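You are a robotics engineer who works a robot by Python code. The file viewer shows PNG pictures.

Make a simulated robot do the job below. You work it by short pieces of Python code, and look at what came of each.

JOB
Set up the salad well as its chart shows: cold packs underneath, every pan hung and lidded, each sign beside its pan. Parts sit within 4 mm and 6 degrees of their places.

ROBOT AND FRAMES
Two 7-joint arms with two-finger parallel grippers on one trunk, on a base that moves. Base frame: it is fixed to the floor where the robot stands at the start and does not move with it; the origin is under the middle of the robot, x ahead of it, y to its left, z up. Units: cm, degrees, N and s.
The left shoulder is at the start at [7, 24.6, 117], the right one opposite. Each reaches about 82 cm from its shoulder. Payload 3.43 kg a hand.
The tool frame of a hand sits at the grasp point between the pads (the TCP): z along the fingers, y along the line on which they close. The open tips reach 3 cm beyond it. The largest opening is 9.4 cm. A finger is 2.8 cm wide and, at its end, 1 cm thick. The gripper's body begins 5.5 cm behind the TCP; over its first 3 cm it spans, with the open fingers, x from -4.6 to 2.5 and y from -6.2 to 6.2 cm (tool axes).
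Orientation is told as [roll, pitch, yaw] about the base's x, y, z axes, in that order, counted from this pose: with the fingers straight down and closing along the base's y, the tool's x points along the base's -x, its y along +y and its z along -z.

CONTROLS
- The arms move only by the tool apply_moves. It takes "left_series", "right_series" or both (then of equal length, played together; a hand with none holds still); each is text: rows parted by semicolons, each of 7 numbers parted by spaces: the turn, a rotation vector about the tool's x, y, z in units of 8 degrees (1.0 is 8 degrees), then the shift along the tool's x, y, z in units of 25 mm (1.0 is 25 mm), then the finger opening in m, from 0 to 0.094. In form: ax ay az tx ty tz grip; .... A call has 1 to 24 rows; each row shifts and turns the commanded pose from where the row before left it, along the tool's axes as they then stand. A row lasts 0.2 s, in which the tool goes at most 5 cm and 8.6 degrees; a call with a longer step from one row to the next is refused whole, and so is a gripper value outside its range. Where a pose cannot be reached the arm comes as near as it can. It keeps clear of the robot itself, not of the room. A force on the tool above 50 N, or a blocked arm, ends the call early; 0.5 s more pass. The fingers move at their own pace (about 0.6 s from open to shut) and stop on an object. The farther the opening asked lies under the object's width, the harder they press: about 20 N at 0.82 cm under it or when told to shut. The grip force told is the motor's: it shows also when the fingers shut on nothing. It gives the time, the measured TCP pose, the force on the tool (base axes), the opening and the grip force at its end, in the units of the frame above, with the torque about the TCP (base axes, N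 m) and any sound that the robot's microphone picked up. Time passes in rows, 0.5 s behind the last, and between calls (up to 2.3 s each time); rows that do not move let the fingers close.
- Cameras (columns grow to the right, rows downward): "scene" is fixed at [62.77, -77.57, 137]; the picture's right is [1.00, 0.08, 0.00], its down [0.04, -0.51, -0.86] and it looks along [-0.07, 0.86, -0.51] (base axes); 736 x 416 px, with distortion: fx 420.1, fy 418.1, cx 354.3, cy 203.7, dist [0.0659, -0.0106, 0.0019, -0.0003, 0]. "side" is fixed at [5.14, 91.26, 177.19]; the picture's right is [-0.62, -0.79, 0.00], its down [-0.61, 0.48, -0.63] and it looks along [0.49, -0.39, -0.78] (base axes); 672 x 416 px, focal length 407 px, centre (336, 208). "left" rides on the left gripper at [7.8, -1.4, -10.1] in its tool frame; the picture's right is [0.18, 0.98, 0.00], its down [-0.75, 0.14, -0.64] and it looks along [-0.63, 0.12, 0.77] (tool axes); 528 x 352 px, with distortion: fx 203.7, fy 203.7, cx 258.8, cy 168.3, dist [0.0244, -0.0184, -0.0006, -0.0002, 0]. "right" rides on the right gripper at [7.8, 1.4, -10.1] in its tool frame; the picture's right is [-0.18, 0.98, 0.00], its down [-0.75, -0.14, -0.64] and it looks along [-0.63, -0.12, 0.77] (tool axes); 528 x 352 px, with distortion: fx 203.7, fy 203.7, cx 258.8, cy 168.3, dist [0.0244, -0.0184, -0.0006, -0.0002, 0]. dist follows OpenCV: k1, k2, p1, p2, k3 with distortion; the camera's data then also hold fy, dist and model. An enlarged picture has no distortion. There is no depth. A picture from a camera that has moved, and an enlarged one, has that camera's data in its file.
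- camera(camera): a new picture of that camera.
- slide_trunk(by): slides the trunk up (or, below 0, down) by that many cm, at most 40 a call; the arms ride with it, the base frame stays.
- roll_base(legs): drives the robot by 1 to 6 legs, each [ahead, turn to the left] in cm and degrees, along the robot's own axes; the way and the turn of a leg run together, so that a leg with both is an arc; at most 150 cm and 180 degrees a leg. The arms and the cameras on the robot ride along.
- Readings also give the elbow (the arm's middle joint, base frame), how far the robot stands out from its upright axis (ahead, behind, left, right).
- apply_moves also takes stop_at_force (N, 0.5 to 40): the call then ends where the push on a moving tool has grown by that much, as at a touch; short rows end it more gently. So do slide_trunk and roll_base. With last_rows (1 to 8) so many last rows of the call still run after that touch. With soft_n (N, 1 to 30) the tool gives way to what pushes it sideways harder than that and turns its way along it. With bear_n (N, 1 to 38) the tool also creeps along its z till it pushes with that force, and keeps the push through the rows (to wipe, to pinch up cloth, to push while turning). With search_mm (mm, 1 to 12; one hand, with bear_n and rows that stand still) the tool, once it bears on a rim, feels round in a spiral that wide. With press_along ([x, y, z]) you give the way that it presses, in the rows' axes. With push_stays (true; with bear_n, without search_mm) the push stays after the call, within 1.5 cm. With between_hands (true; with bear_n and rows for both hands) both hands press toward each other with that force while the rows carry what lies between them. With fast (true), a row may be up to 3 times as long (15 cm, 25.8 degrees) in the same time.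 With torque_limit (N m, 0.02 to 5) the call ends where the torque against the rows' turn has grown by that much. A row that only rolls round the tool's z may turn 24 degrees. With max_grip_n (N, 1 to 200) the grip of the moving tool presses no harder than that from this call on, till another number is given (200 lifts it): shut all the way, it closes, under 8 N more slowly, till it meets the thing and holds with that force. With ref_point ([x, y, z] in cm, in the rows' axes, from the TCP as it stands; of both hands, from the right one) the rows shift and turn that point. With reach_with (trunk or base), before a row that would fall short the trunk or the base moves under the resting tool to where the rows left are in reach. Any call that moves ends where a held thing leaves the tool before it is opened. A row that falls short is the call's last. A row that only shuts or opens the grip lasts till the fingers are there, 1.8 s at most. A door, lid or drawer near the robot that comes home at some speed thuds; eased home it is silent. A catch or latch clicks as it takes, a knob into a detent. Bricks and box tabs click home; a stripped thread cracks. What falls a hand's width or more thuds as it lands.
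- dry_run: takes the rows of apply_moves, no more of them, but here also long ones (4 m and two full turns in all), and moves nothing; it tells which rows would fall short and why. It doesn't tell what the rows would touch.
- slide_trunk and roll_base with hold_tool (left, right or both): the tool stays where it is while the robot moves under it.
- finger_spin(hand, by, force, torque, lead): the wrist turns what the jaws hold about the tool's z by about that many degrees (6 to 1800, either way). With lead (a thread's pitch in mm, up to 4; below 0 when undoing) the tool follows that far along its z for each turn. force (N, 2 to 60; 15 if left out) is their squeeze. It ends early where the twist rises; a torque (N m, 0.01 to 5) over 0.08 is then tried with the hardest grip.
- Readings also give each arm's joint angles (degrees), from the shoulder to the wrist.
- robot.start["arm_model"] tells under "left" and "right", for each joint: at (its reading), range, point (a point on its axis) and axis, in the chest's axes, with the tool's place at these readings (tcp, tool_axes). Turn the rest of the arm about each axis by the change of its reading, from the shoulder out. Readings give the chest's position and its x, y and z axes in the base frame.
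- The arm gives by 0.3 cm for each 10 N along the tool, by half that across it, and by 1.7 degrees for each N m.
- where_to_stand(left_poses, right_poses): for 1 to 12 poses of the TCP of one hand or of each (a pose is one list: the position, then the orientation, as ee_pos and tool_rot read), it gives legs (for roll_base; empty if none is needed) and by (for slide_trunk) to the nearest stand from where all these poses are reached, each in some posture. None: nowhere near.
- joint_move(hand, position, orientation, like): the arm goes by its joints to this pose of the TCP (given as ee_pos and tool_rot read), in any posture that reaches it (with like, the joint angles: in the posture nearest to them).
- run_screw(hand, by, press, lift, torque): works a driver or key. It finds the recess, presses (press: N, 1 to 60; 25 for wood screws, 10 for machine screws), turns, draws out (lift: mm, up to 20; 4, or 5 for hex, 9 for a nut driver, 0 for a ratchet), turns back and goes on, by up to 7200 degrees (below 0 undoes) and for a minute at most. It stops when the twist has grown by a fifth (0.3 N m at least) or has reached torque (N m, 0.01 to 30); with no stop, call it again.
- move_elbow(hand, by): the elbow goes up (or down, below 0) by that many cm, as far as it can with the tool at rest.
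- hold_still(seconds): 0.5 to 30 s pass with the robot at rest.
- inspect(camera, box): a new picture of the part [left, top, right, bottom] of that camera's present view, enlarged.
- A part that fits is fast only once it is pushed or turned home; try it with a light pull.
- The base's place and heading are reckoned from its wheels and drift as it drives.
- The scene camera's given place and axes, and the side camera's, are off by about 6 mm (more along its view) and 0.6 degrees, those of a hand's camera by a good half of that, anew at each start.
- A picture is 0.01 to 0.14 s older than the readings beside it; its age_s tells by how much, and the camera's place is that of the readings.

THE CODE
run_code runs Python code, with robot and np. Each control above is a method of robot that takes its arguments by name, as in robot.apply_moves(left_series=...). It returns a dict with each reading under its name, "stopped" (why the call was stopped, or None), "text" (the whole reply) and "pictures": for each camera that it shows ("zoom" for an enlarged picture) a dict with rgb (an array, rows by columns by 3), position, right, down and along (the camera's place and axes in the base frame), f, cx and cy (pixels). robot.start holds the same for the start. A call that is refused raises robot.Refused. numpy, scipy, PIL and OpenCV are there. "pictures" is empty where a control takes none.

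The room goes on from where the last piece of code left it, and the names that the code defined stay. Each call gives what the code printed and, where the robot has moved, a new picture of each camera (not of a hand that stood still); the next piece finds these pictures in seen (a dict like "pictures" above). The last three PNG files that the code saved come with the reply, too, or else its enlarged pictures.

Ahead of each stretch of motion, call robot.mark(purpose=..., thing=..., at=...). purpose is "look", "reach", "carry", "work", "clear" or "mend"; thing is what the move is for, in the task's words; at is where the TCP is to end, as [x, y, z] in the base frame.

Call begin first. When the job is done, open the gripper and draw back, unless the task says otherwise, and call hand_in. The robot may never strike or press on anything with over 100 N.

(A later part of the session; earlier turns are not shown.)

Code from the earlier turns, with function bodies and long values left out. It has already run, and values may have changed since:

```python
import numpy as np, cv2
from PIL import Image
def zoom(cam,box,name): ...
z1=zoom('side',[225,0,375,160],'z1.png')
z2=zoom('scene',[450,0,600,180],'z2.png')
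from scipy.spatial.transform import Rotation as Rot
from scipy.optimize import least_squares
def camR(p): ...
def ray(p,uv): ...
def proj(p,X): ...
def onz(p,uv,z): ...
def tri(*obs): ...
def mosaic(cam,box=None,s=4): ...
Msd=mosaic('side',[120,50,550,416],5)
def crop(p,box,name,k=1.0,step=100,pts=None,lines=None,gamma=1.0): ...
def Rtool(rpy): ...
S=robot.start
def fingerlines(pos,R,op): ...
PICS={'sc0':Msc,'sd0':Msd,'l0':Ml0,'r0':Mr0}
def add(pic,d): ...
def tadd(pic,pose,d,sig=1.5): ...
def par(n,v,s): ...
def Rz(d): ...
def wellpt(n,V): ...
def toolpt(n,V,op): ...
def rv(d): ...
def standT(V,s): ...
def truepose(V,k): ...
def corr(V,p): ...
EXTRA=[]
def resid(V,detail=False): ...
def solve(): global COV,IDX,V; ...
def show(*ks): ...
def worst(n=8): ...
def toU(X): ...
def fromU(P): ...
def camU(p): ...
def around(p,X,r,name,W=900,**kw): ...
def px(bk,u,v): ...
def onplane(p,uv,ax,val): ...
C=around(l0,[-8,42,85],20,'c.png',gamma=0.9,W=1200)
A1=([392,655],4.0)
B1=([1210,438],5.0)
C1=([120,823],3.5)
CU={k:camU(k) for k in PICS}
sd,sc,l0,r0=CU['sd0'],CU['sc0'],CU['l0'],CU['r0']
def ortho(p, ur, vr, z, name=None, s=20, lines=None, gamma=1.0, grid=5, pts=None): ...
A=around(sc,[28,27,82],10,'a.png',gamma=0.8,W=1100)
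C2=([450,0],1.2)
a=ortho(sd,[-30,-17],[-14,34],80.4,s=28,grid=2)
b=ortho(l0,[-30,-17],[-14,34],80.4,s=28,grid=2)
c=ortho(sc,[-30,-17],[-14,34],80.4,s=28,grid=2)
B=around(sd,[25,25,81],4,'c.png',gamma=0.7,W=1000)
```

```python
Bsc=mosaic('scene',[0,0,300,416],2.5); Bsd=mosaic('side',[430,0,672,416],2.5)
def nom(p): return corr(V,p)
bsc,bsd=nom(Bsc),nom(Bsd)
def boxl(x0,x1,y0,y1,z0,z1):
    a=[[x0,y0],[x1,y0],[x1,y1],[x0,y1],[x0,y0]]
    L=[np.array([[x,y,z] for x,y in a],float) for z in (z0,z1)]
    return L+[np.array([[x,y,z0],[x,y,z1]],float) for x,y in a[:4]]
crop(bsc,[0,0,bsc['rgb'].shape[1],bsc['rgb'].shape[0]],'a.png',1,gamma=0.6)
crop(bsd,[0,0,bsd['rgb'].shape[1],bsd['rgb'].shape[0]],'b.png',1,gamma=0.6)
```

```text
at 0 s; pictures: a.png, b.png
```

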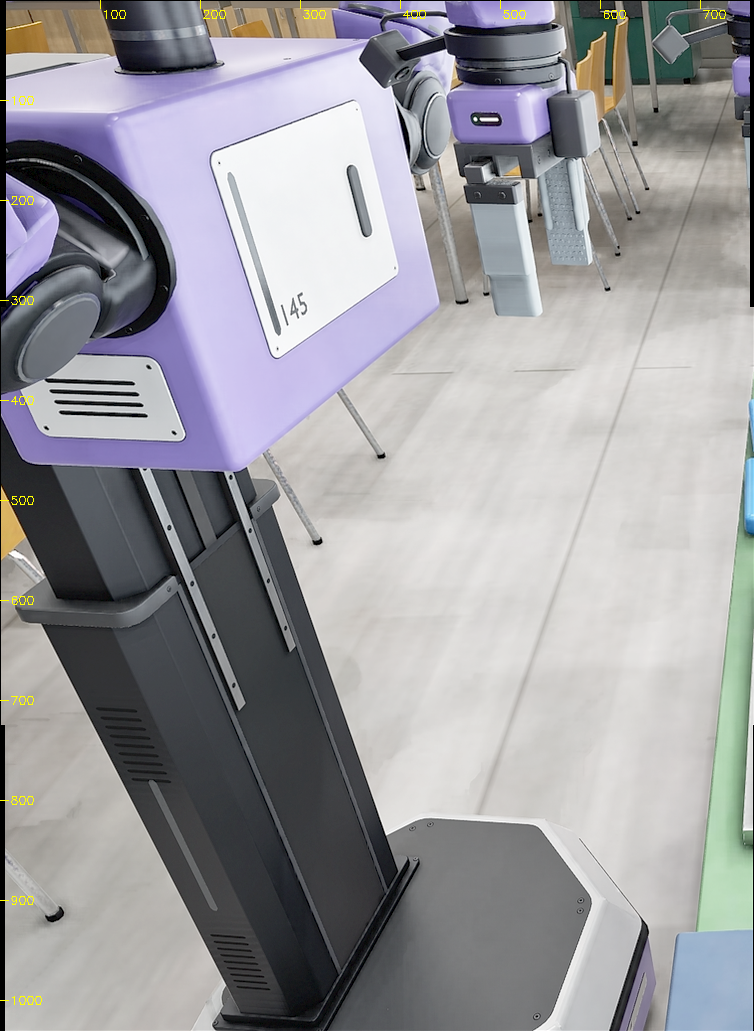

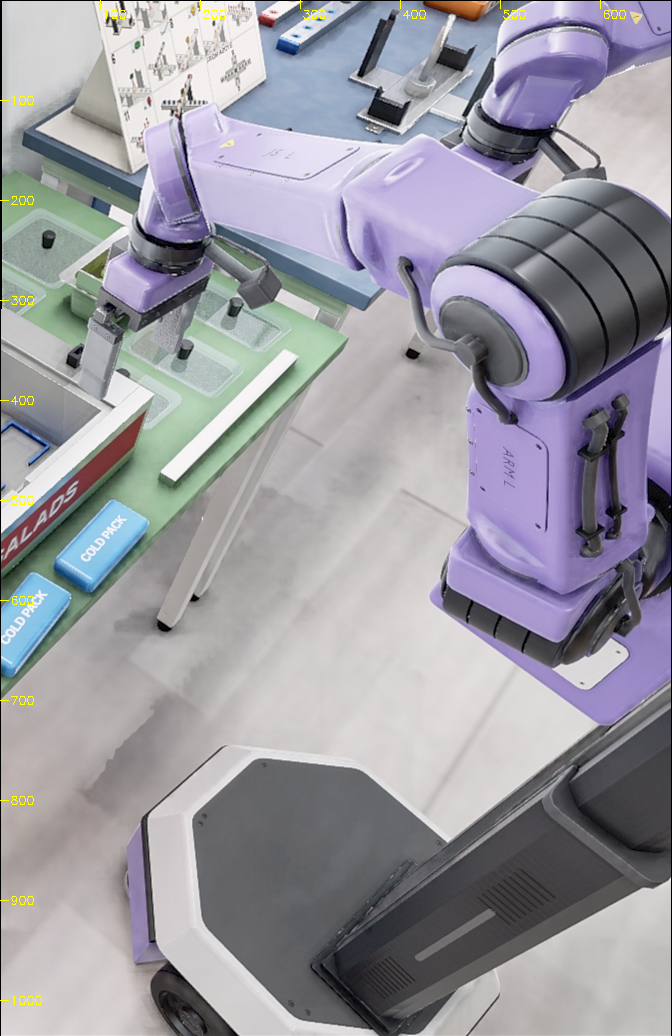

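```python
def sym(p,uvR,uvL):
    f=lambda x:np.concatenate([proj(p,[x[0],-x[1],x[2]])[0]-uvR,proj(p,[x[0],x[1],x[2]])[0]-uvL])
    r=least_squares(f,[10,15,100]); return r.x,r.fun
print('chest bottom',sym(bsc,(232,470),(441,303)))
print('chest top',sym(bsc,(110,118),(372,40)))
print('column foot front',sym(bsc,(322,1030),(419,858)))
print('collar front',sym(bsc,(176,580),(278,482)))
print('base screws',tri((bsc,(581,905)),(bsd,(207,817))))
print('base front top',sym(bsd,(148,820),(150,940)))
print('table leg foot',toU(onz(bsd,(165,628),0)))
print('table corner FR',toU(onz(bsd,(348,340),78)), 'back', onz(sd,proj(sd,[31.8,30,80.4])[0],78))
# gripper geometry from the scene picture (right hand, near face at tool y=-5)
sc0=corr(V,PICS['sc0']); sd0=corr(V,PICS['sd0']); t,R=truepose(V,'R0'); tl,Rl=truepose(V,'L0')
A2=([0,0],1.4)
def tool(X,t=t,R=R): return (X-t)@R
print('rail corner by two views',tool(tri((sd0,(1560+528/4,300+476/4)),(sc0,px(A2,1072,312)))[0],tl,Rl))
print('rail corner +y +x',tool(onplane(sd0,(1560+528/4,300+476/4),0,tl[0]-2.49),tl,Rl),' -y',tool(onplane(sd0,(1560+1088/4,300+140/4),0,tl[0]-2.49),tl,Rl))
for nm,uv,y in (('rail bottom',(122,498),-4.8),('rail bottom',(338,503),-4.8),('purple top',(97,255),-4.9),('purple top',(335,262),-4.9),('ring L',(86,100),0),('ring R',(427,135),0),('side box bottom',(490,443),-2),('side box top',(470,275),-2),('finger step',(320,772),-6.2)):
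    print(nm,tool(onplane(sc0,px(A2,*uv),1,t[1]+y)))
for nm,uv in (('cam bottom',(718,181)),('cam left',(667,128)),('cam top',(718,73)),('cam right',(769,130)),('ring',(876,70)),('ring',(1097,70))):
    print(nm,tool(onplane(sc0,px(A2,*uv),1,tl[1]-(2.6 if nm[0]=='c' else 0)),tl,Rl))
```

```text
chest bottom (array([ 12.52,  16.9 , 101.02]), array([ 0.48,  0.59, -0.67, -0.82]))
chest top (array([ 12.13,  16.04, 124.54]), array([-0.37, -1.29,  0.53,  1.85]))
column foot front (array([-4.88, 12.07, 25.86]), array([ 0.18,  0.1 , -0.21, -0.12]))
collar front (array([-3.61,  8.13, 84.86]), array([-1.77, -1.99,  2.04,  2.3 ]))
base screws (array([18.41,  6.77, 25.48]), [0.2, 0.2])
base front top (array([ 20.8 ,   8.55, -20.35]), array([ 30.88,  33.42, -29.85, -32.31]))
table leg foot [-23.3  -59.59   0.  ]
table corner FR [-28.11 -64.09  78.  ] back [33.91 29.02 78.  ]
rail corner by two views [-0.42  2.98 -4.28]
rail corner +y +x [ 2.47  4.86 -5.75]  -y [ 2.49 -4.55 -5.71]
rail bottom [ 2.47 -4.82 -5.54]
rail bottom [-2.35 -4.8  -5.51]
purple top [  1.9   -4.93 -10.55]
purple top [ -3.18  -4.91 -10.46]
ring L [  3.8   -0.04 -12.92]
ring R [ -3.75  -0.01 -12.27]
side box bottom [-4.91 -2.   -6.19]
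side box top [-4.98 -2.   -9.73]
finger step [-1.49 -6.19  0.05]
cam bottom [ 8.3  -2.59 -9.83]
cam left [  9.77  -2.58 -11.37]
cam top [  7.97  -2.59 -12.97]
cam right [  6.51  -2.59 -11.34]
ring [  3.51   0.   -12.79]
ring [ -3.58  -0.01 -12.83]
at 0 s; pictures: none, as the robot has not moved
```

```python
AM=robot.start['arm_model']
def rodr(a,t):
    K=np.array([[0,-a[2],a[1]],[a[2],0,-a[0]],[-a[1],a[0],0]]); return np.eye(3)+np.sin(t)*K+(1-np.cos(t))*K@K
ARM={}
for h in AM:
    m=AM[h]; ax=np.array(m['axis'],float); ax/=np.linalg.norm(ax,axis=1)[:,None]
    ARM[h]=dict(at=np.array(m['at']),rng=np.array(m['range']),pt=np.array(m['point'],float),ax=ax,tcp=np.array(m['tcp']),R=np.array(m['tool_axes']).T)
def fk(h,q,full=False):
    A=ARM[h];R=np.eye(3);t=np.zeros(3);P=[];AX=[]
    for i in range(7):
        P.append(R@A['pt'][i]+t);AX.append(R@A['ax'][i])
        Ri=rodr(A['ax'][i],np.radians(q[i]-A['at'][i])); t=t+R@(A['pt'][i]-Ri@A['pt'][i]); R=R@Ri
    p=R@A['tcp']+t;Rt=R@A['R']
    return (p,Rt,np.array(P),np.array(AX)) if full else (p,Rt)
def ik(h,p,R,q0,it=60,center=0.0):
    A=ARM[h];q=np.array(q0,float);lo,hi=A['rng'].T
    for k in range(it):
        x,Rt,P,AX=fk(h,q,True); e=np.concatenate([p-x,20*Rot.from_matrix(R@Rt.T).as_rotvec()])
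        if np.linalg.norm(e)<0.02: break
        J=np.vstack([np.cross(AX,x-P).T,20*AX.T]); w=np.ones(7)
        for _ in range(2):
            Jw=J*w; dq=np.degrees(w*(Jw.T@np.linalg.solve(Jw@Jw.T+1.0*np.eye(6),e)))
            w[((q>=hi-2)&(dq>0))|((q<=lo+2)&(dq<0))]=0
        dq*=min(1,15/max(1e-9,np.abs(dq).max())); q=np.clip(q+dq,lo+2,hi-2)
    return q,np.linalg.norm(e)
def inchest(st,p,R):  # st=(u,v,heading,shoulder z)
    Rb=Rz(st[2]); return (np.array(p,float)-[st[0],st[1],st[3]])@Rb, Rb.T@R
print('robot in well frame',toU([0,0,0]),-V['well'][2])
def wdist(h,st,p,R=None):
    R=Rtool([0,0,0]) if R is None else R
    x,Rt=inchest(st,p,R); w=x-19*Rt[:,2]; return np.linalg.norm(w-ARM[h]['pt'][1])
TG={'left':dict(P3=(-23.5,25.5,81.5),FL=(-7,8.5,82),BL=(7,8.5,82),P4=(28.5,29.7,81.5),P4e=(27,24.5,81.5),toL=(8.5,42.9,87.8),toT=(-8.1,-.5,92),caL=(9.2,62,87.8),caR=(9.2,45.3,87.8),caTL=(8.1,-.5,92),caTR=(8.1,-17.3,92),be=(-7.7,55.3,87.8),swT=(10.8,17.3,92),olS=(22.3,57,91),toS=(22.3,50,91),caS=(8.1,-21,97),toSS=(-8.1,-21,97)),
'right':dict(P1=(-24.6,-6.5,81.5),P2=(-24.6,9,81.5),BR=(7,-8.5,82),bar=(-24,-37.4,81.3),barT=(0,0,90),olL=(1.7,-39,87.8),olTL=(0,17.3,92),k1=(-13,-56,82),k4=(16.2,-50,82),k5=(17,-34,82),lidT=(10.8,8.9,92))}
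for st in [(-54,0,0,113),(-44,0,0,110),(-42,2,0,110),(-40,3,0,110),(-41,0,-12,110),(-42,2,-8,110)]:
    print(st)
    for h in TG: print('  ',h,{k:round(float(wdist(h,st,p)),1) for k,p in TG[h].items()})
r=robot.dry_run(left_series='0 0 5 2 0 0 0.094')
print(r['text'])
```

```text
robot in well frame [-70.31 -19.97   0.  ] -7.740424028347139
(-54, 0, 0, 113)
   left {'P3': 26.6, 'FL': 44.8, 'BL': 57.6, 'P4': 76.7, 'P4e': 75.1, 'toL': 58.8, 'toT': 46.4, 'caL': 67.8, 'caR': 60.2, 'caTL': 60.6, 'caTR': 69.3, 'be': 50.2, 'swT': 58.3, 'olS': 76.6, 'toS': 73.9, 'caS': 71.6, 'toSS': 60.0}
   right {'P1': 31.4, 'P2': 42.3, 'BR': 57.6, 'bar': 29.2, 'barT': 53.2, 'olL': 51.2, 'olTL': 63.0, 'k1': 47.8, 'k4': 69.2, 'k5': 65.8, 'lidT': 66.9}
(-44, 0, 0, 110)
   left {'P3': 16.5, 'FL': 35.2, 'BL': 47.7, 'P4': 66.4, 'P4e': 64.7, 'toL': 49.1, 'toT': 38.3, 'caL': 59.5, 'caR': 50.7, 'caTL': 51.6, 'caTR': 61.6, 'be': 42.5, 'swT': 48.4, 'olS': 67.6, 'toS': 64.5, 'caS': 64.4, 'toSS': 54.3}
   right {'P1': 23.9, 'P2': 37.1, 'BR': 47.7, 'bar': 20.7, 'barT': 44.5, 'olL': 41.4, 'olTL': 55.9, 'k1': 40.5, 'k4': 59.6, 'k5': 55.6, 'lidT': 58.4}
(-42, 2, 0, 110)
   left {'P3': 15.0, 'FL': 34.6, 'BL': 46.6, 'P4': 64.3, 'P4e': 62.8, 'toL': 46.6, 'toT': 38.2, 'caL': 56.7, 'caR': 48.1, 'caTL': 50.9, 'caTR': 61.6, 'be': 39.7, 'swT': 46.8, 'olS': 64.9, 'toS': 61.9, 'caS': 64.5, 'toSS': 55.0}
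   right {'P1': 21.4, 'P2': 34.6, 'BR': 45.2, 'bar': 20.8, 'barT': 41.7, 'olL': 40.3, 'olTL': 53.1, 'k1': 41.0, 'k4': 58.8, 'k5': 54.0, 'lidT': 55.6}
(-40, 3, 0, 110)
   left {'P3': 13.6, 'FL': 33.5, 'BL': 45.3, 'P4': 62.3, 'P4e': 60.8, 'toL': 44.3, 'toT': 37.6, 'caL': 54.5, 'caR': 45.9, 'caTL': 49.8, 'caTR': 60.9, 'be': 37.6, 'swT': 45.0, 'olS': 62.6, 'toS': 59.7, 'caS': 64.0, 'toSS': 55.0}
   right {'P1': 19.8, 'P2': 33.2, 'BR': 43.1, 'bar': 20.6, 'barT': 39.5, 'olL': 38.9, 'olTL': 51.1, 'k1': 40.8, 'k4': 57.5, 'k5': 52.3, 'lidT': 53.4}
(-41, 0, -12, 110)
   left {'P3': 11.4, 'FL': 27.7, 'BL': 39.8, 'P4': 58.7, 'P4e': 56.9, 'toL': 42.8, 'toT': 31.2, 'caL': 55.0, 'caR': 44.6, 'caTL': 43.8, 'caTR': 54.5, 'be': 39.1, 'swT': 40.2, 'olS': 61.8, 'toS': 58.2, 'caS': 57.6, 'toSS': 48.8}
   right {'P1': 25.9, 'P2': 38.7, 'BR': 50.1, 'bar': 21.6, 'barT': 46.9, 'olL': 43.3, 'olTL': 58.1, 'k1': 41.2, 'k4': 61.3, 'k5': 57.6, 'lidT': 60.8}
(-42, 2, -8, 110)
   left {'P3': 12.5, 'FL': 31.2, 'BL': 43.1, 'P4': 61.0, 'P4e': 59.4, 'toL': 43.9, 'toT': 35.0, 'caL': 54.9, 'caR': 45.5, 'caTL': 47.5, 'caTR': 58.4, 'be': 38.4, 'swT': 43.2, 'olS': 62.5, 'toS': 59.3, 'caS': 61.4, 'toSS': 52.4}
   right {'P1': 23.8, 'P2': 36.5, 'BR': 48.7, 'bar': 22.4, 'barT': 45.1, 'olL': 43.3, 'olTL': 56.0, 'k1': 42.4, 'k4': 61.5, 'k5': 57.2, 'lidT': 58.9}
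every row is in reach
at 0 s; pictures: scene, side
```

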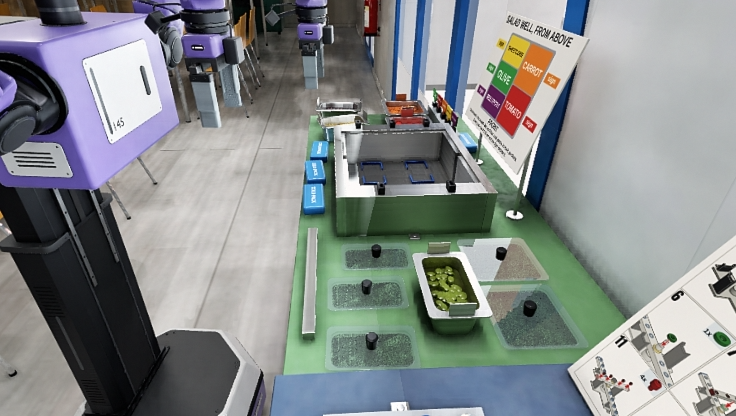

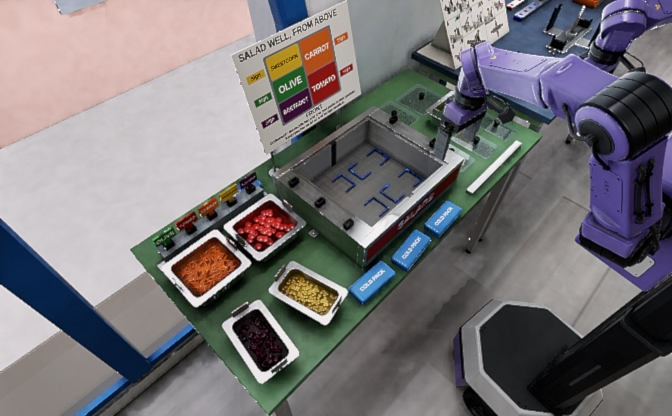

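```python
from scipy.ndimage import map_coordinates, gaussian_filter1d
def rrect(a,b,r,ds=0.4,corners=True):
    # half sizes a (local x), b (local y): points, outward normals, side id
    P=[];N=[];I=[]
    for k,(n,L,d) in enumerate((((1,0),b-r,a),((0,1),a-r,b),((-1,0),b-r,a),((0,-1),a-r,b))):
        n=np.array(n,float);t=np.array([-n[1],n[0]])
        for s in np.linspace(-L,L,max(2,int(2*L/ds))): P.append(n*d+t*s);N.append(n);I.append(k)
        if corners and r>0:
            c=n*(d-r)+t*L
            for th in np.linspace(0,np.pi/2,6)[1:-1]:
                m=n*np.cos(th)+t*np.sin(th);P.append(c+r*m);N.append(m);I.append(4)
    return np.array(P),np.array(N),np.array(I)
def outline(c,a,b,r,z):
    P,_,_=rrect(a,b,r); P=P@Rz(c[2])[:2,:2].T+c[:2]; P=np.vstack([P,P[:1]]); return np.c_[P,np.full(len(P),z)]
def edgeoff(p,X,N,w,sm=0.035,pol=0):
    s=np.arange(-w,w+1e-6,0.015); T=np.cross(N,[0,0,1.]); acc=0
    for dt in (-0.12,-0.06,0,0.06,0.12):
        Q=X[:,None,:]+N[:,None,:]*s[None,:,None]+dt*T[:,None,:]; uv=proj(p,Q.reshape(-1,3))
        acc=acc+np.stack([map_coordinates(p['rgb'][...,k].astype(np.float32) if 'f32' not in p else p['f32'][k],[uv[:,1],uv[:,0]],order=1,mode='nearest') for k in range(3)],-1).reshape(len(X),len(s),3)/5
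    g=gaussian_filter1d(acc,sm/0.015,axis=1,order=1)
    m=np.linalg.norm(g,axis=2) if pol==0 else np.maximum(0,pol*g.mean(2))
    m=m*np.exp(-0.5*(s/(w*0.9))**2); i=m.argmax(1); return s[i],m.max(1)
def fitrect(ps,c,a,b,r,z,w=0.35,free=True,sides=(0,1,2,3),pol=0,mask=None,sm=0.035):
    c=np.array(c,float)
    for p in ps:
        if 'f32' not in p: p['f32']=[p['rgb'][...,k].astype(np.float32) for k in range(3)]
    for it,ww in enumerate((w,w*0.7,w*0.5)):
        P,N,I=rrect(a,b,r,corners=False); k=np.isin(I,sides); P,N,I=P[k],N[k],I[k]; R2=Rz(c[2])[:2,:2]
        X=np.c_[P@R2.T+c[:2],np.full(len(P),z)];Nw=np.c_[N@R2.T,np.zeros(len(P))]
        if mask is not None: k=mask(X); P,N,I,X,Nw=P[k],N[k],I[k],X[k],Nw[k]
        J=[];d=[];II=[]
        for p in ps:
            o,m=edgeoff(p,X,Nw,ww,pol=pol,sm=sm); ok=m>0.25*np.median(m)
            J.append(np.c_[Nw[:,:2],np.radians(1)*(P[:,0]*N[:,1]-P[:,1]*N[:,0]),np.abs(N)*(1 if free else 0)][ok]);d.append(o[ok]);II.append(I[ok])
        J=np.vstack(J);d=np.concatenate(d);II=np.concatenate(II)
        x=least_squares(lambda x:np.r_[J@x-d,0.01*x],np.zeros(5),loss='cauchy',f_scale=0.03).x
        c+=x[:3];a+=x[3];b+=x[4]; res=J@x-d
    print('fit c',c.round(2),'size %.2f x %.2f'%(2*a,2*b),'inl %.2f'%np.mean(np.abs(res)<0.05),'side med',[round(float(np.median(-res[II==k])),2) for k in sides if (II==k).any()])
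    return c,a,b
ZR=84.55; PAN={}
for n,p,c,a in (('carrot',sd,(9.2,53.7,0),8.1),('tomato',sd,(8.45,34.5,0),8.1),('sweet',sd,(-15.1,40.15,-77),5.35),('beet',sd,(-16,56.3,-97),5.35),('olive',sc,(1.65,-47.3,0),5.35)):
    print(n); PAN[n]=fitrect([p],c,a,8.8,1.2,ZR,pol=-1)[0]; fitrect([p],PAN[n],a-1.5,7.3,1.5,ZR,pol=1)
a=ortho(sc,[-24,26],[-64,-24],78.7,s=20,gamma=0.8);Image.fromarray(a).save('a.png')
B=around(sc,[-13.3,-56.2,79.5],9,'b.png',W=1300)
C=around(sd,[16,-50,79.5],13,'c.png',W=1100)
```

```text
carrot
fit c [ 9.19 53.72  0.42] size 16.19 x 17.56 inl 0.99 side med [0.0, 0.0, 0.0, 0.0]
fit c [ 9.18 53.72  0.42] size 13.14 x 14.55 inl 1.00 side med [0.0, 0.0, 0.0, 0.0]
tomato
fit c [ 8.49 34.55 -0.03] size 16.19 x 17.55 inl 1.00 side med [0.0, 0.0, 0.0, -0.0]
fit c [ 8.47 34.54 -0.03] size 13.15 x 14.56 inl 0.99 side med [0.0, 0.0, 0.0, 0.0]
sweet
fit c [-15.13  40.2  -76.59] size 10.67 x 17.48 inl 1.00 side med [-0.01, 0.01, 0.0, -0.0]
fit c [-15.12  40.19 -76.65] size 7.81 x 14.57 inl 0.99 side med [0.0, 0.0, -0.01, 0.0]
beet
fit c [-16.02  56.34 -96.98] size 10.72 x 17.48 inl 0.99 side med [0.0, 0.0, 0.0, 0.0]
fit c [-16.03  56.33 -97.01] size 7.77 x 14.54 inl 1.00 side med [0.0, 0.0, 0.0, 0.0]
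olive
fit c [  1.6  -47.33  -0.06] size 10.71 x 17.52 inl 1.00 side med [0.0, 0.0, 0.0, 0.0]
fit c [  1.6  -47.33  -0.06] size 7.77 x 14.53 inl 1.00 side med [0.0, 0.01, 0.0, -0.0]
b.png box [739, 1510, 1265, 1905] k 2.5
c.png box [1349, 117, 1681, 366] k 3.5
at 0 s; pictures: a.png, b.png, c.png
```

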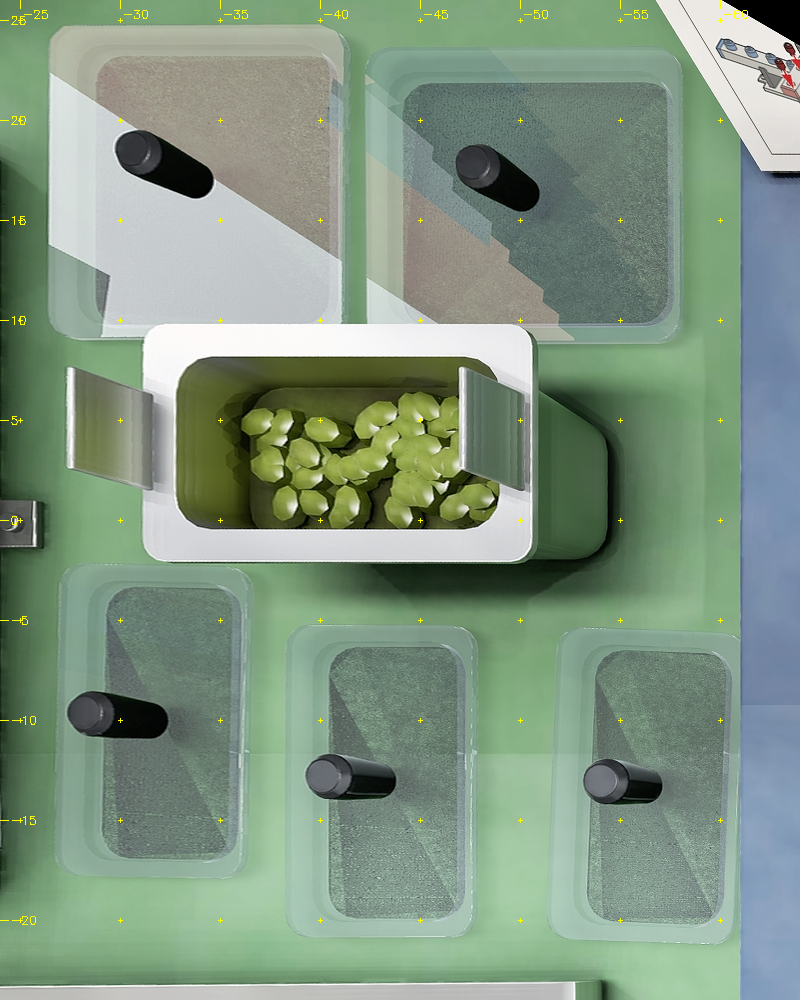

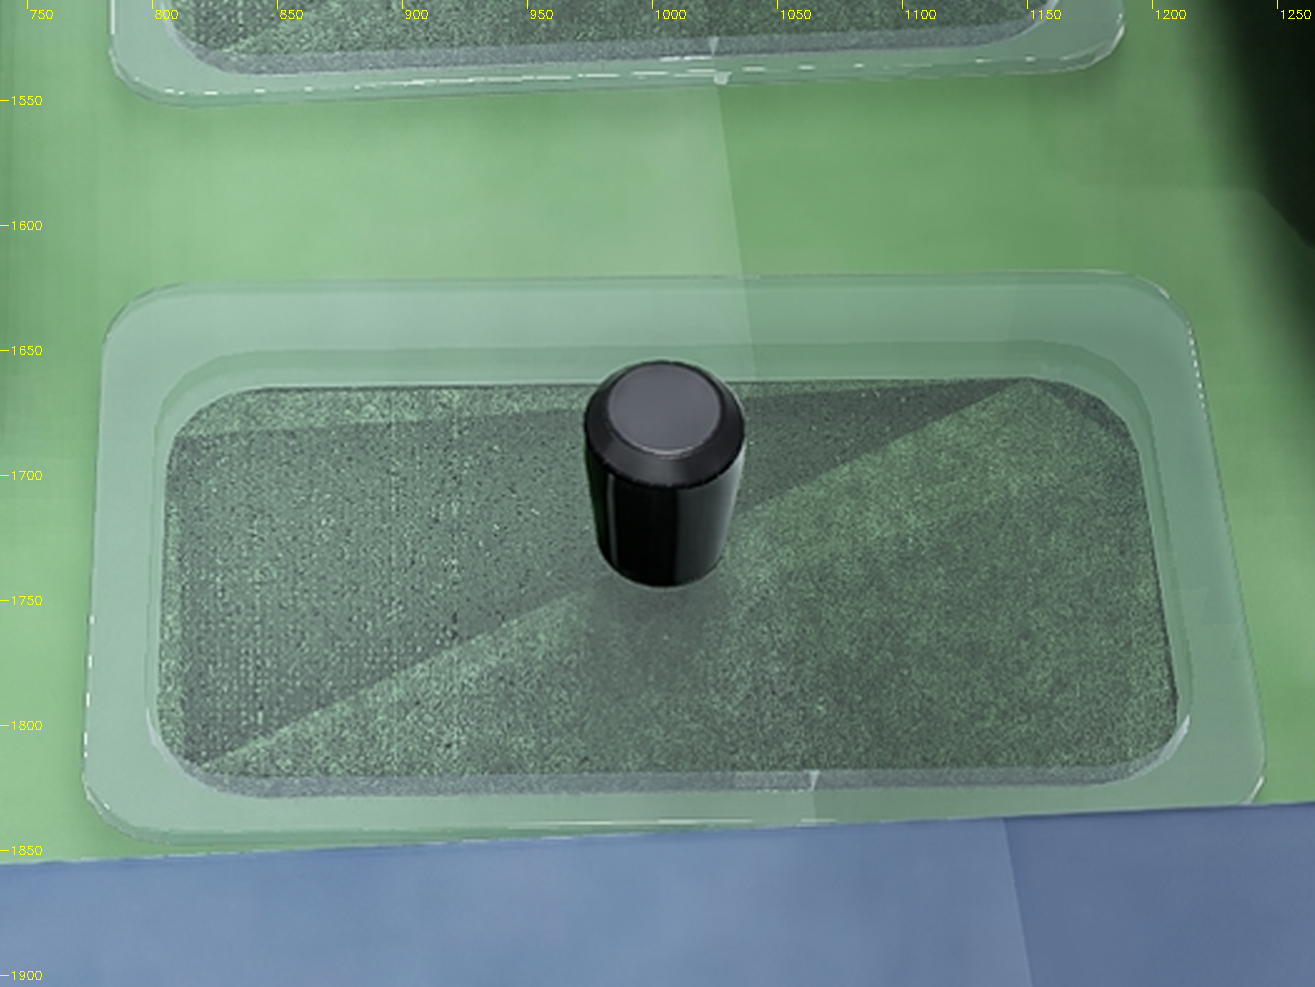

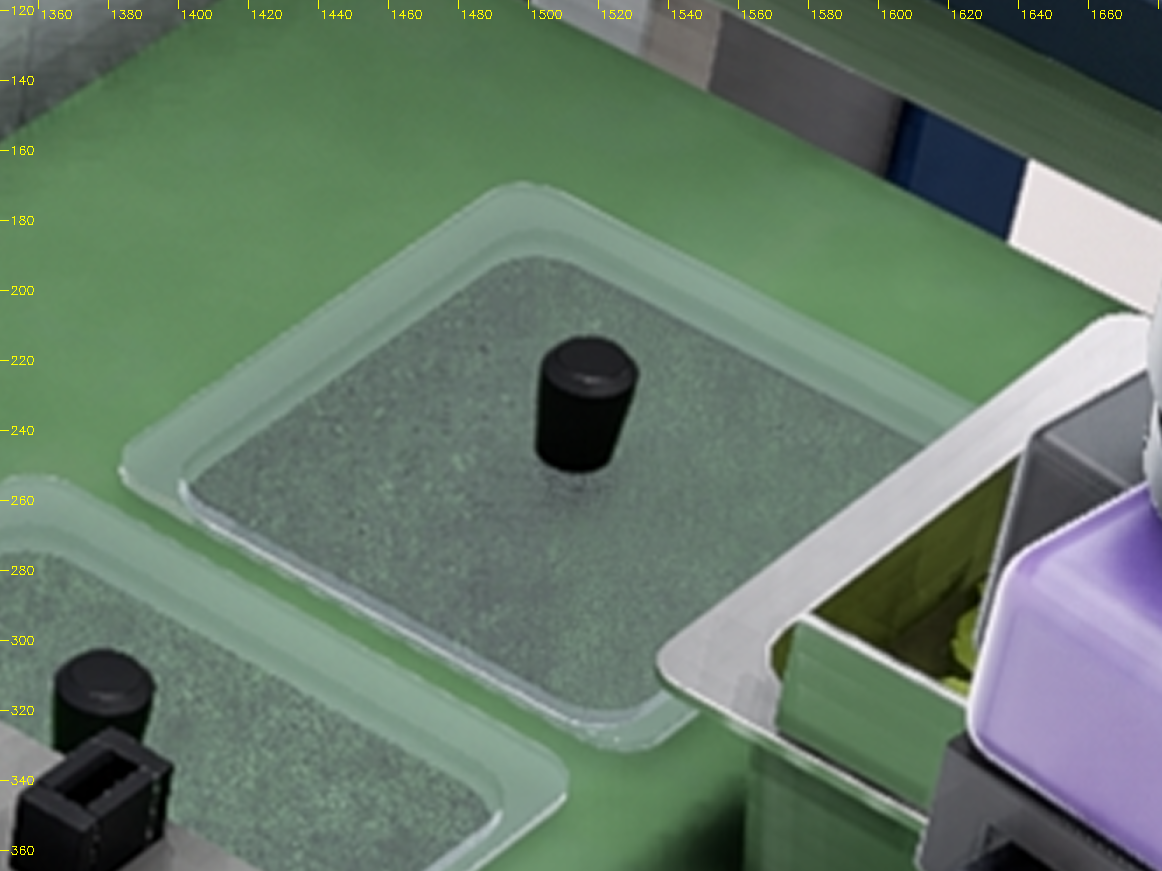

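```python
LID={}
for n,c,a in (('k1',(-13.29,-56.21,89),4.65),('k2',(-13.08,-43.05,90),4.65),('k3',(-10.05,-31.66,91),4.65),('k4',(16.21,-50.12,0),7.35),('k5',(16.9,-33.93,90),7.35)):
    print(n,toU(V['pt_'+n]))
    for p in (sc,sd,r0):
        if p is r0 and n in('k4','k5'): continue
        try: c2=fitrect([p],c,a,7.8,1.2,78.95,pol=-1,w=0.3,sm=0.05)[0]
        except Exception as e: print(e)
        if p is sc: LID[n]=np.array([*toU(V['pt_'+n])[:2],c2[2]])
print('packs')
PACK={}
for n,c in (('P1',(-24.6,-6.45,2)),('P2',(-24.65,9.0,5.6)),('P3',(-23.4,24.5,-2.4))):
    PACK[n]=fitrect([l0],c,2.75,6.35,0.6,80.15,pol=-1,sides=(0,1,2,3) if n=='P1' else (0,1,2),free=(n=='P1'))[0]
    fitrect([sd],c,2.75,6.35,0.6,80.5,sides=(0,3),free=False)
    fitrect([sc],c,2.75,6.35,0.6,80.5,sides=(0,1,2),free=False)
print('bar'); 
for p in (sc,sd,r0): BAR=fitrect([p],(-24.16,-37.4,0.45),1.08,16.2,0.1,79.68,w=0.2,sides=(0,2))[0]
print('recess')
for p in (sc,sd,l0): fitrect([p],(0,0,0),16.35,18.0,0.5,88.96,w=0.2,sm=0.025)
_=ortho(sd,[-20,20],[-24,24],88.96,'a.png',s=28,lines=[outline(np.zeros(3),16.35,18,0.01,0)],grid=2)
_=ortho(sc,[-20,20],[-24,24],88.96,'b.png',s=28,lines=[outline(np.zeros(3),16.35,18,0.01,0)],grid=2)
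```

```text
k1 [-13.29 -56.21  81.12]
fit c [-13.3  -56.47  88.13] size 9.20 x 15.50 inl 0.79 side med [0.01, -0.0, 0.0, -0.0]
fit c [-13.36 -56.22  87.89] size 9.37 x 15.63 inl 0.93 side med [-0.0, 0.0, 0.0, 0.0]
fit c [-13.18 -56.32  87.76] size 9.42 x 15.64 inl 0.93 side med [0.0, -0.0, 0.0, -0.0]
k2 [-13.08 -43.05  81.13]
fit c [-13.06 -43.16  89.89] size 9.39 x 15.54 inl 1.00 side med [-0.0, 0.0, 0.0, -0.0]
fit c [-13.07 -42.98  89.39] size 9.23 x 15.73 inl 0.80 side med [0.0, -0.0, 0.0, -0.0]
fit c [-12.97 -43.05  89.88] size 9.32 x 15.65 inl 0.98 side med [-0.0, 0.0, -0.0, -0.0]
k3 [-10.05 -31.66  81.11]
fit c [-10.06 -31.82  88.94] size 9.36 x 15.56 inl 0.88 side med [-0.0, 0.0, -0.0, 0.01]
fit c [-10.1  -31.76  88.55] size 8.95 x 15.69 inl 0.95 side med [-0.0, -0.0, -0.0, -0.0]
fit c [ -9.96 -31.72  88.89] size 9.27 x 15.62 inl 1.00 side med [0.0, -0.0, 0.0, 0.0]
k4 [ 16.21 -50.12  81.12]
fit c [ 16.01 -50.34   0.35] size 14.66 x 15.60 inl 1.00 side med [0.0, 0.0, 0.0, -0.0]
fit c [ 16.35 -50.07   0.21] size 14.61 x 15.80 inl 0.93 side med [0.0, 0.0, 0.0, 0.0]
k5 [ 16.9  -33.93  81.11]
fit c [ 16.81 -34.07  89.74] size 14.62 x 15.52 inl 0.94 side med [0.0, 0.0, -0.0, 0.0]
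fit c [ 16.83 -33.86  90.02] size 14.81 x 15.84 inl 0.99 side med [-0.0, -0.0, 0.0, 0.0]
packs
fit c [-24.68  -6.52   2.4 ] size 5.51 x 12.78 inl 0.96 side med [-0.0, 0.01, 0.0, 0.0]
fit c [-24.6   -6.31   2.41] size 5.50 x 12.70 inl 1.00 side med [0.0, 0.0]
fit c [-24.53  -6.7    2.36] size 5.50 x 12.70 inl 0.89 side med [0.03, 0.0, 0.02]
fit c [-24.76   9.3    5.82] size 5.50 x 12.70 inl 0.95 side med [0.03, 0.0, 0.02]
fit c [-24.64   9.34   5.89] size 5.50 x 12.70 inl 1.00 side med [0.0, 0.0]
fit c [-24.64   8.96   5.91] size 5.50 x 12.70 inl 0.66 side med [0.02, -0.0, 0.08]
fit c [-23.36  24.82  -2.54] size 5.50 x 12.70 inl 0.59 side med [0.01, 0.0, 0.13]
fit c [-23.47  24.79  -2.6 ] size 5.50 x 12.70 inl 1.00 side med [0.0, 0.01]
fit c [-23.31  24.51  -2.57] size 5.50 x 12.70 inl 0.83 side med [0.03, 0.01, 0.01]
bar
fit c [-24.21 -37.4    0.46] size 2.21 x 32.40 inl 1.00 side med [0.0, 0.0]
fit c [-24.15 -37.4    0.44] size 2.23 x 32.40 inl 1.00 side med [0.0, 0.0]
fit c [-24.12 -37.4    0.48] size 2.24 x 32.40 inl 1.00 side med [0.0, 0.0]
recess
fit c [ 0.   -0.02  0.04] size 32.66 x 35.91 inl 0.97 side med [0.0, -0.0, -0.0, -0.0]
fit c [ 0.02 -0.06 -0.01] size 32.77 x 35.69 inl 1.00 side med [0.0, -0.0, 0.0, 0.0]
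fit c [-0.02 -0.02 -0.05] size 32.73 x 35.72 inl 0.96 side med [0.01, 0.0, 0.0]
at 0 s; pictures: a.png, b.png
```

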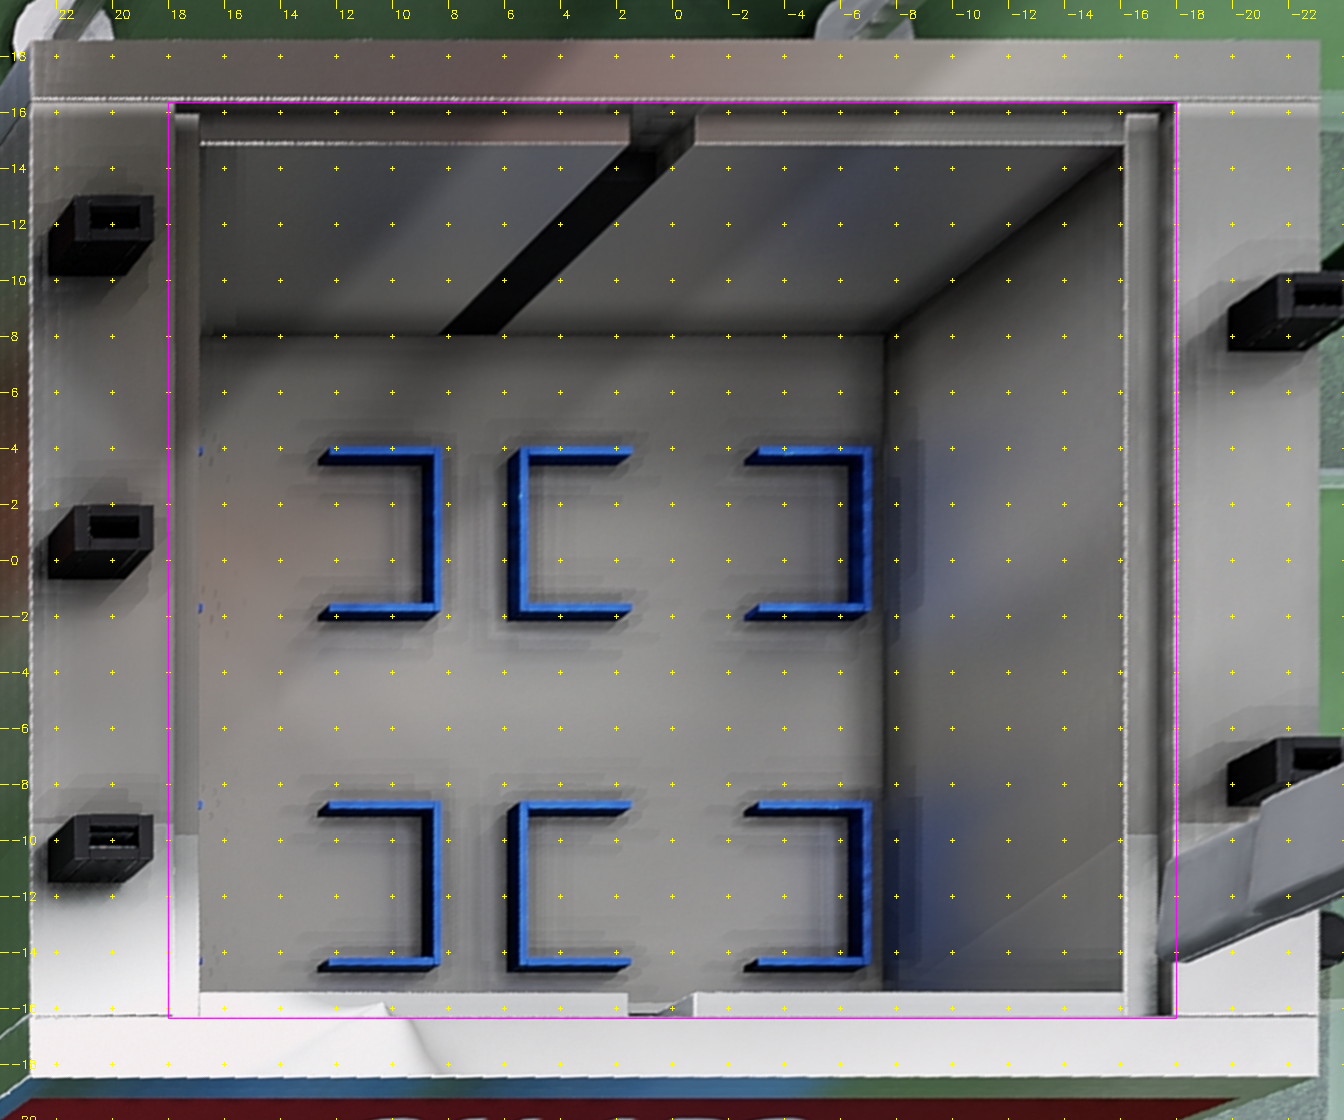

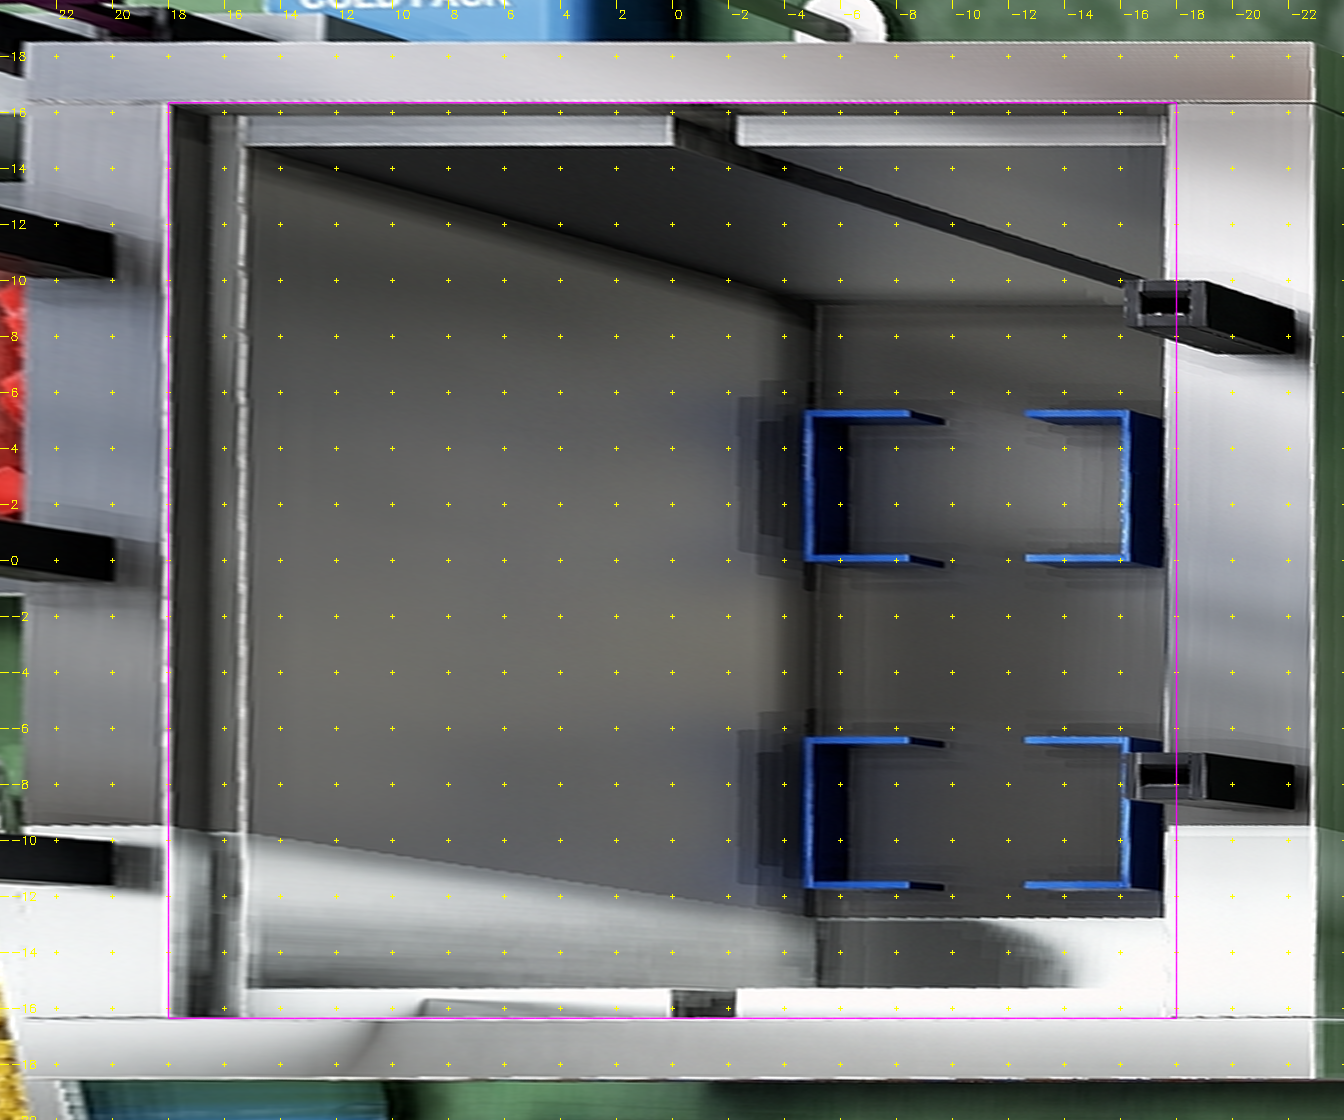

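```python
for q4 in (2,10,20,30,40,120,135,144):
    q=ARM['left']['at'].copy();q[3]=q4;_,_,P,_=fk('left',q,True);print(q4,round(np.linalg.norm(P[5]-P[1]),1),end='; ')
print()
T2={'left':dict(BL=(7,8.5,82),P4d=(30.4,29.7,83.6),P4=(29.2,29.7,81.6),toR=(8.5,26.2,87.8),caR=(9.2,45.3,87.8),caTR=(8.1,-17.3,92),toTR=(-8.1,-17.3,92),be=(-7.7,55.3,87.8),sw=(-7,42,87.8),beT=(-10.8,.5,92),olS=(22.3,57,91),olS2=(22.3,57,95),caS=(8.1,-21,97),beS=(-10.8,21,96.5)),
'right':dict(olR=(1.7,-55.7,87.8),olT=(0,.5,92),k1=(-13.3,-56.2,82),k3=(-10,-31.7,82),k4=(16.2,-50,82),k5=(17,-34,82),lidT=(10.8,8.9,92),lidF=(-8.1,-8.9,92))}
best=[]
for u in np.arange(-48,-35,1.):
  for v in np.arange(-8,12,1.):
    for hd in np.arange(-25,6,2.5):
      Rb=Rz(hd); m=99
      for h in T2:
        sh=Rb@ARM[h]['pt'][1]+[u,v,0]; P=np.array(list(T2[h].values())); d=np.linalg.norm(P[:,:2]-sh[:2],axis=1); dz=P[:,2]+19-110
        dd=np.hypot(d,dz); m=min(m,(62.3-dd).min(),(dd.min()-20.5)*1.0)
      best.append((round(m,2),u,v,hd))
best.sort(reverse=True);print(np.array(best[:12]))
print('pillar/wall foot', toU(onz(nom(S['pictures']['scene']|{'cam':'scene'}),(530,203),0)))
```

```text
2 62.5; 10 62.7; 20 62.5; 30 61.8; 40 60.7; 120 36.5; 135 29.7; 144 25.3; 
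[[  0.52 -41.     3.    -7.5 ]
 [  0.45 -40.     2.    -5.  ]
 [  0.42 -39.     2.    -2.5 ]
 [  0.41 -36.     2.     2.5 ]
 [  0.39 -38.     3.    -2.5 ]
 [  0.39 -41.     2.    -7.5 ]
 [  0.37 -38.     2.     0.  ]
 [  0.37 -40.     4.    -7.5 ]
 [  0.31 -38.     1.     0.  ]
 [  0.26 -37.     2.     0.  ]
 [  0.25 -37.     1.     2.5 ]
 [  0.23 -37.     3.     0.  ]]
pillar/wall foot [103.1  116.06   0.  ]
at 0 s; pictures: none, as the robot has not moved
```

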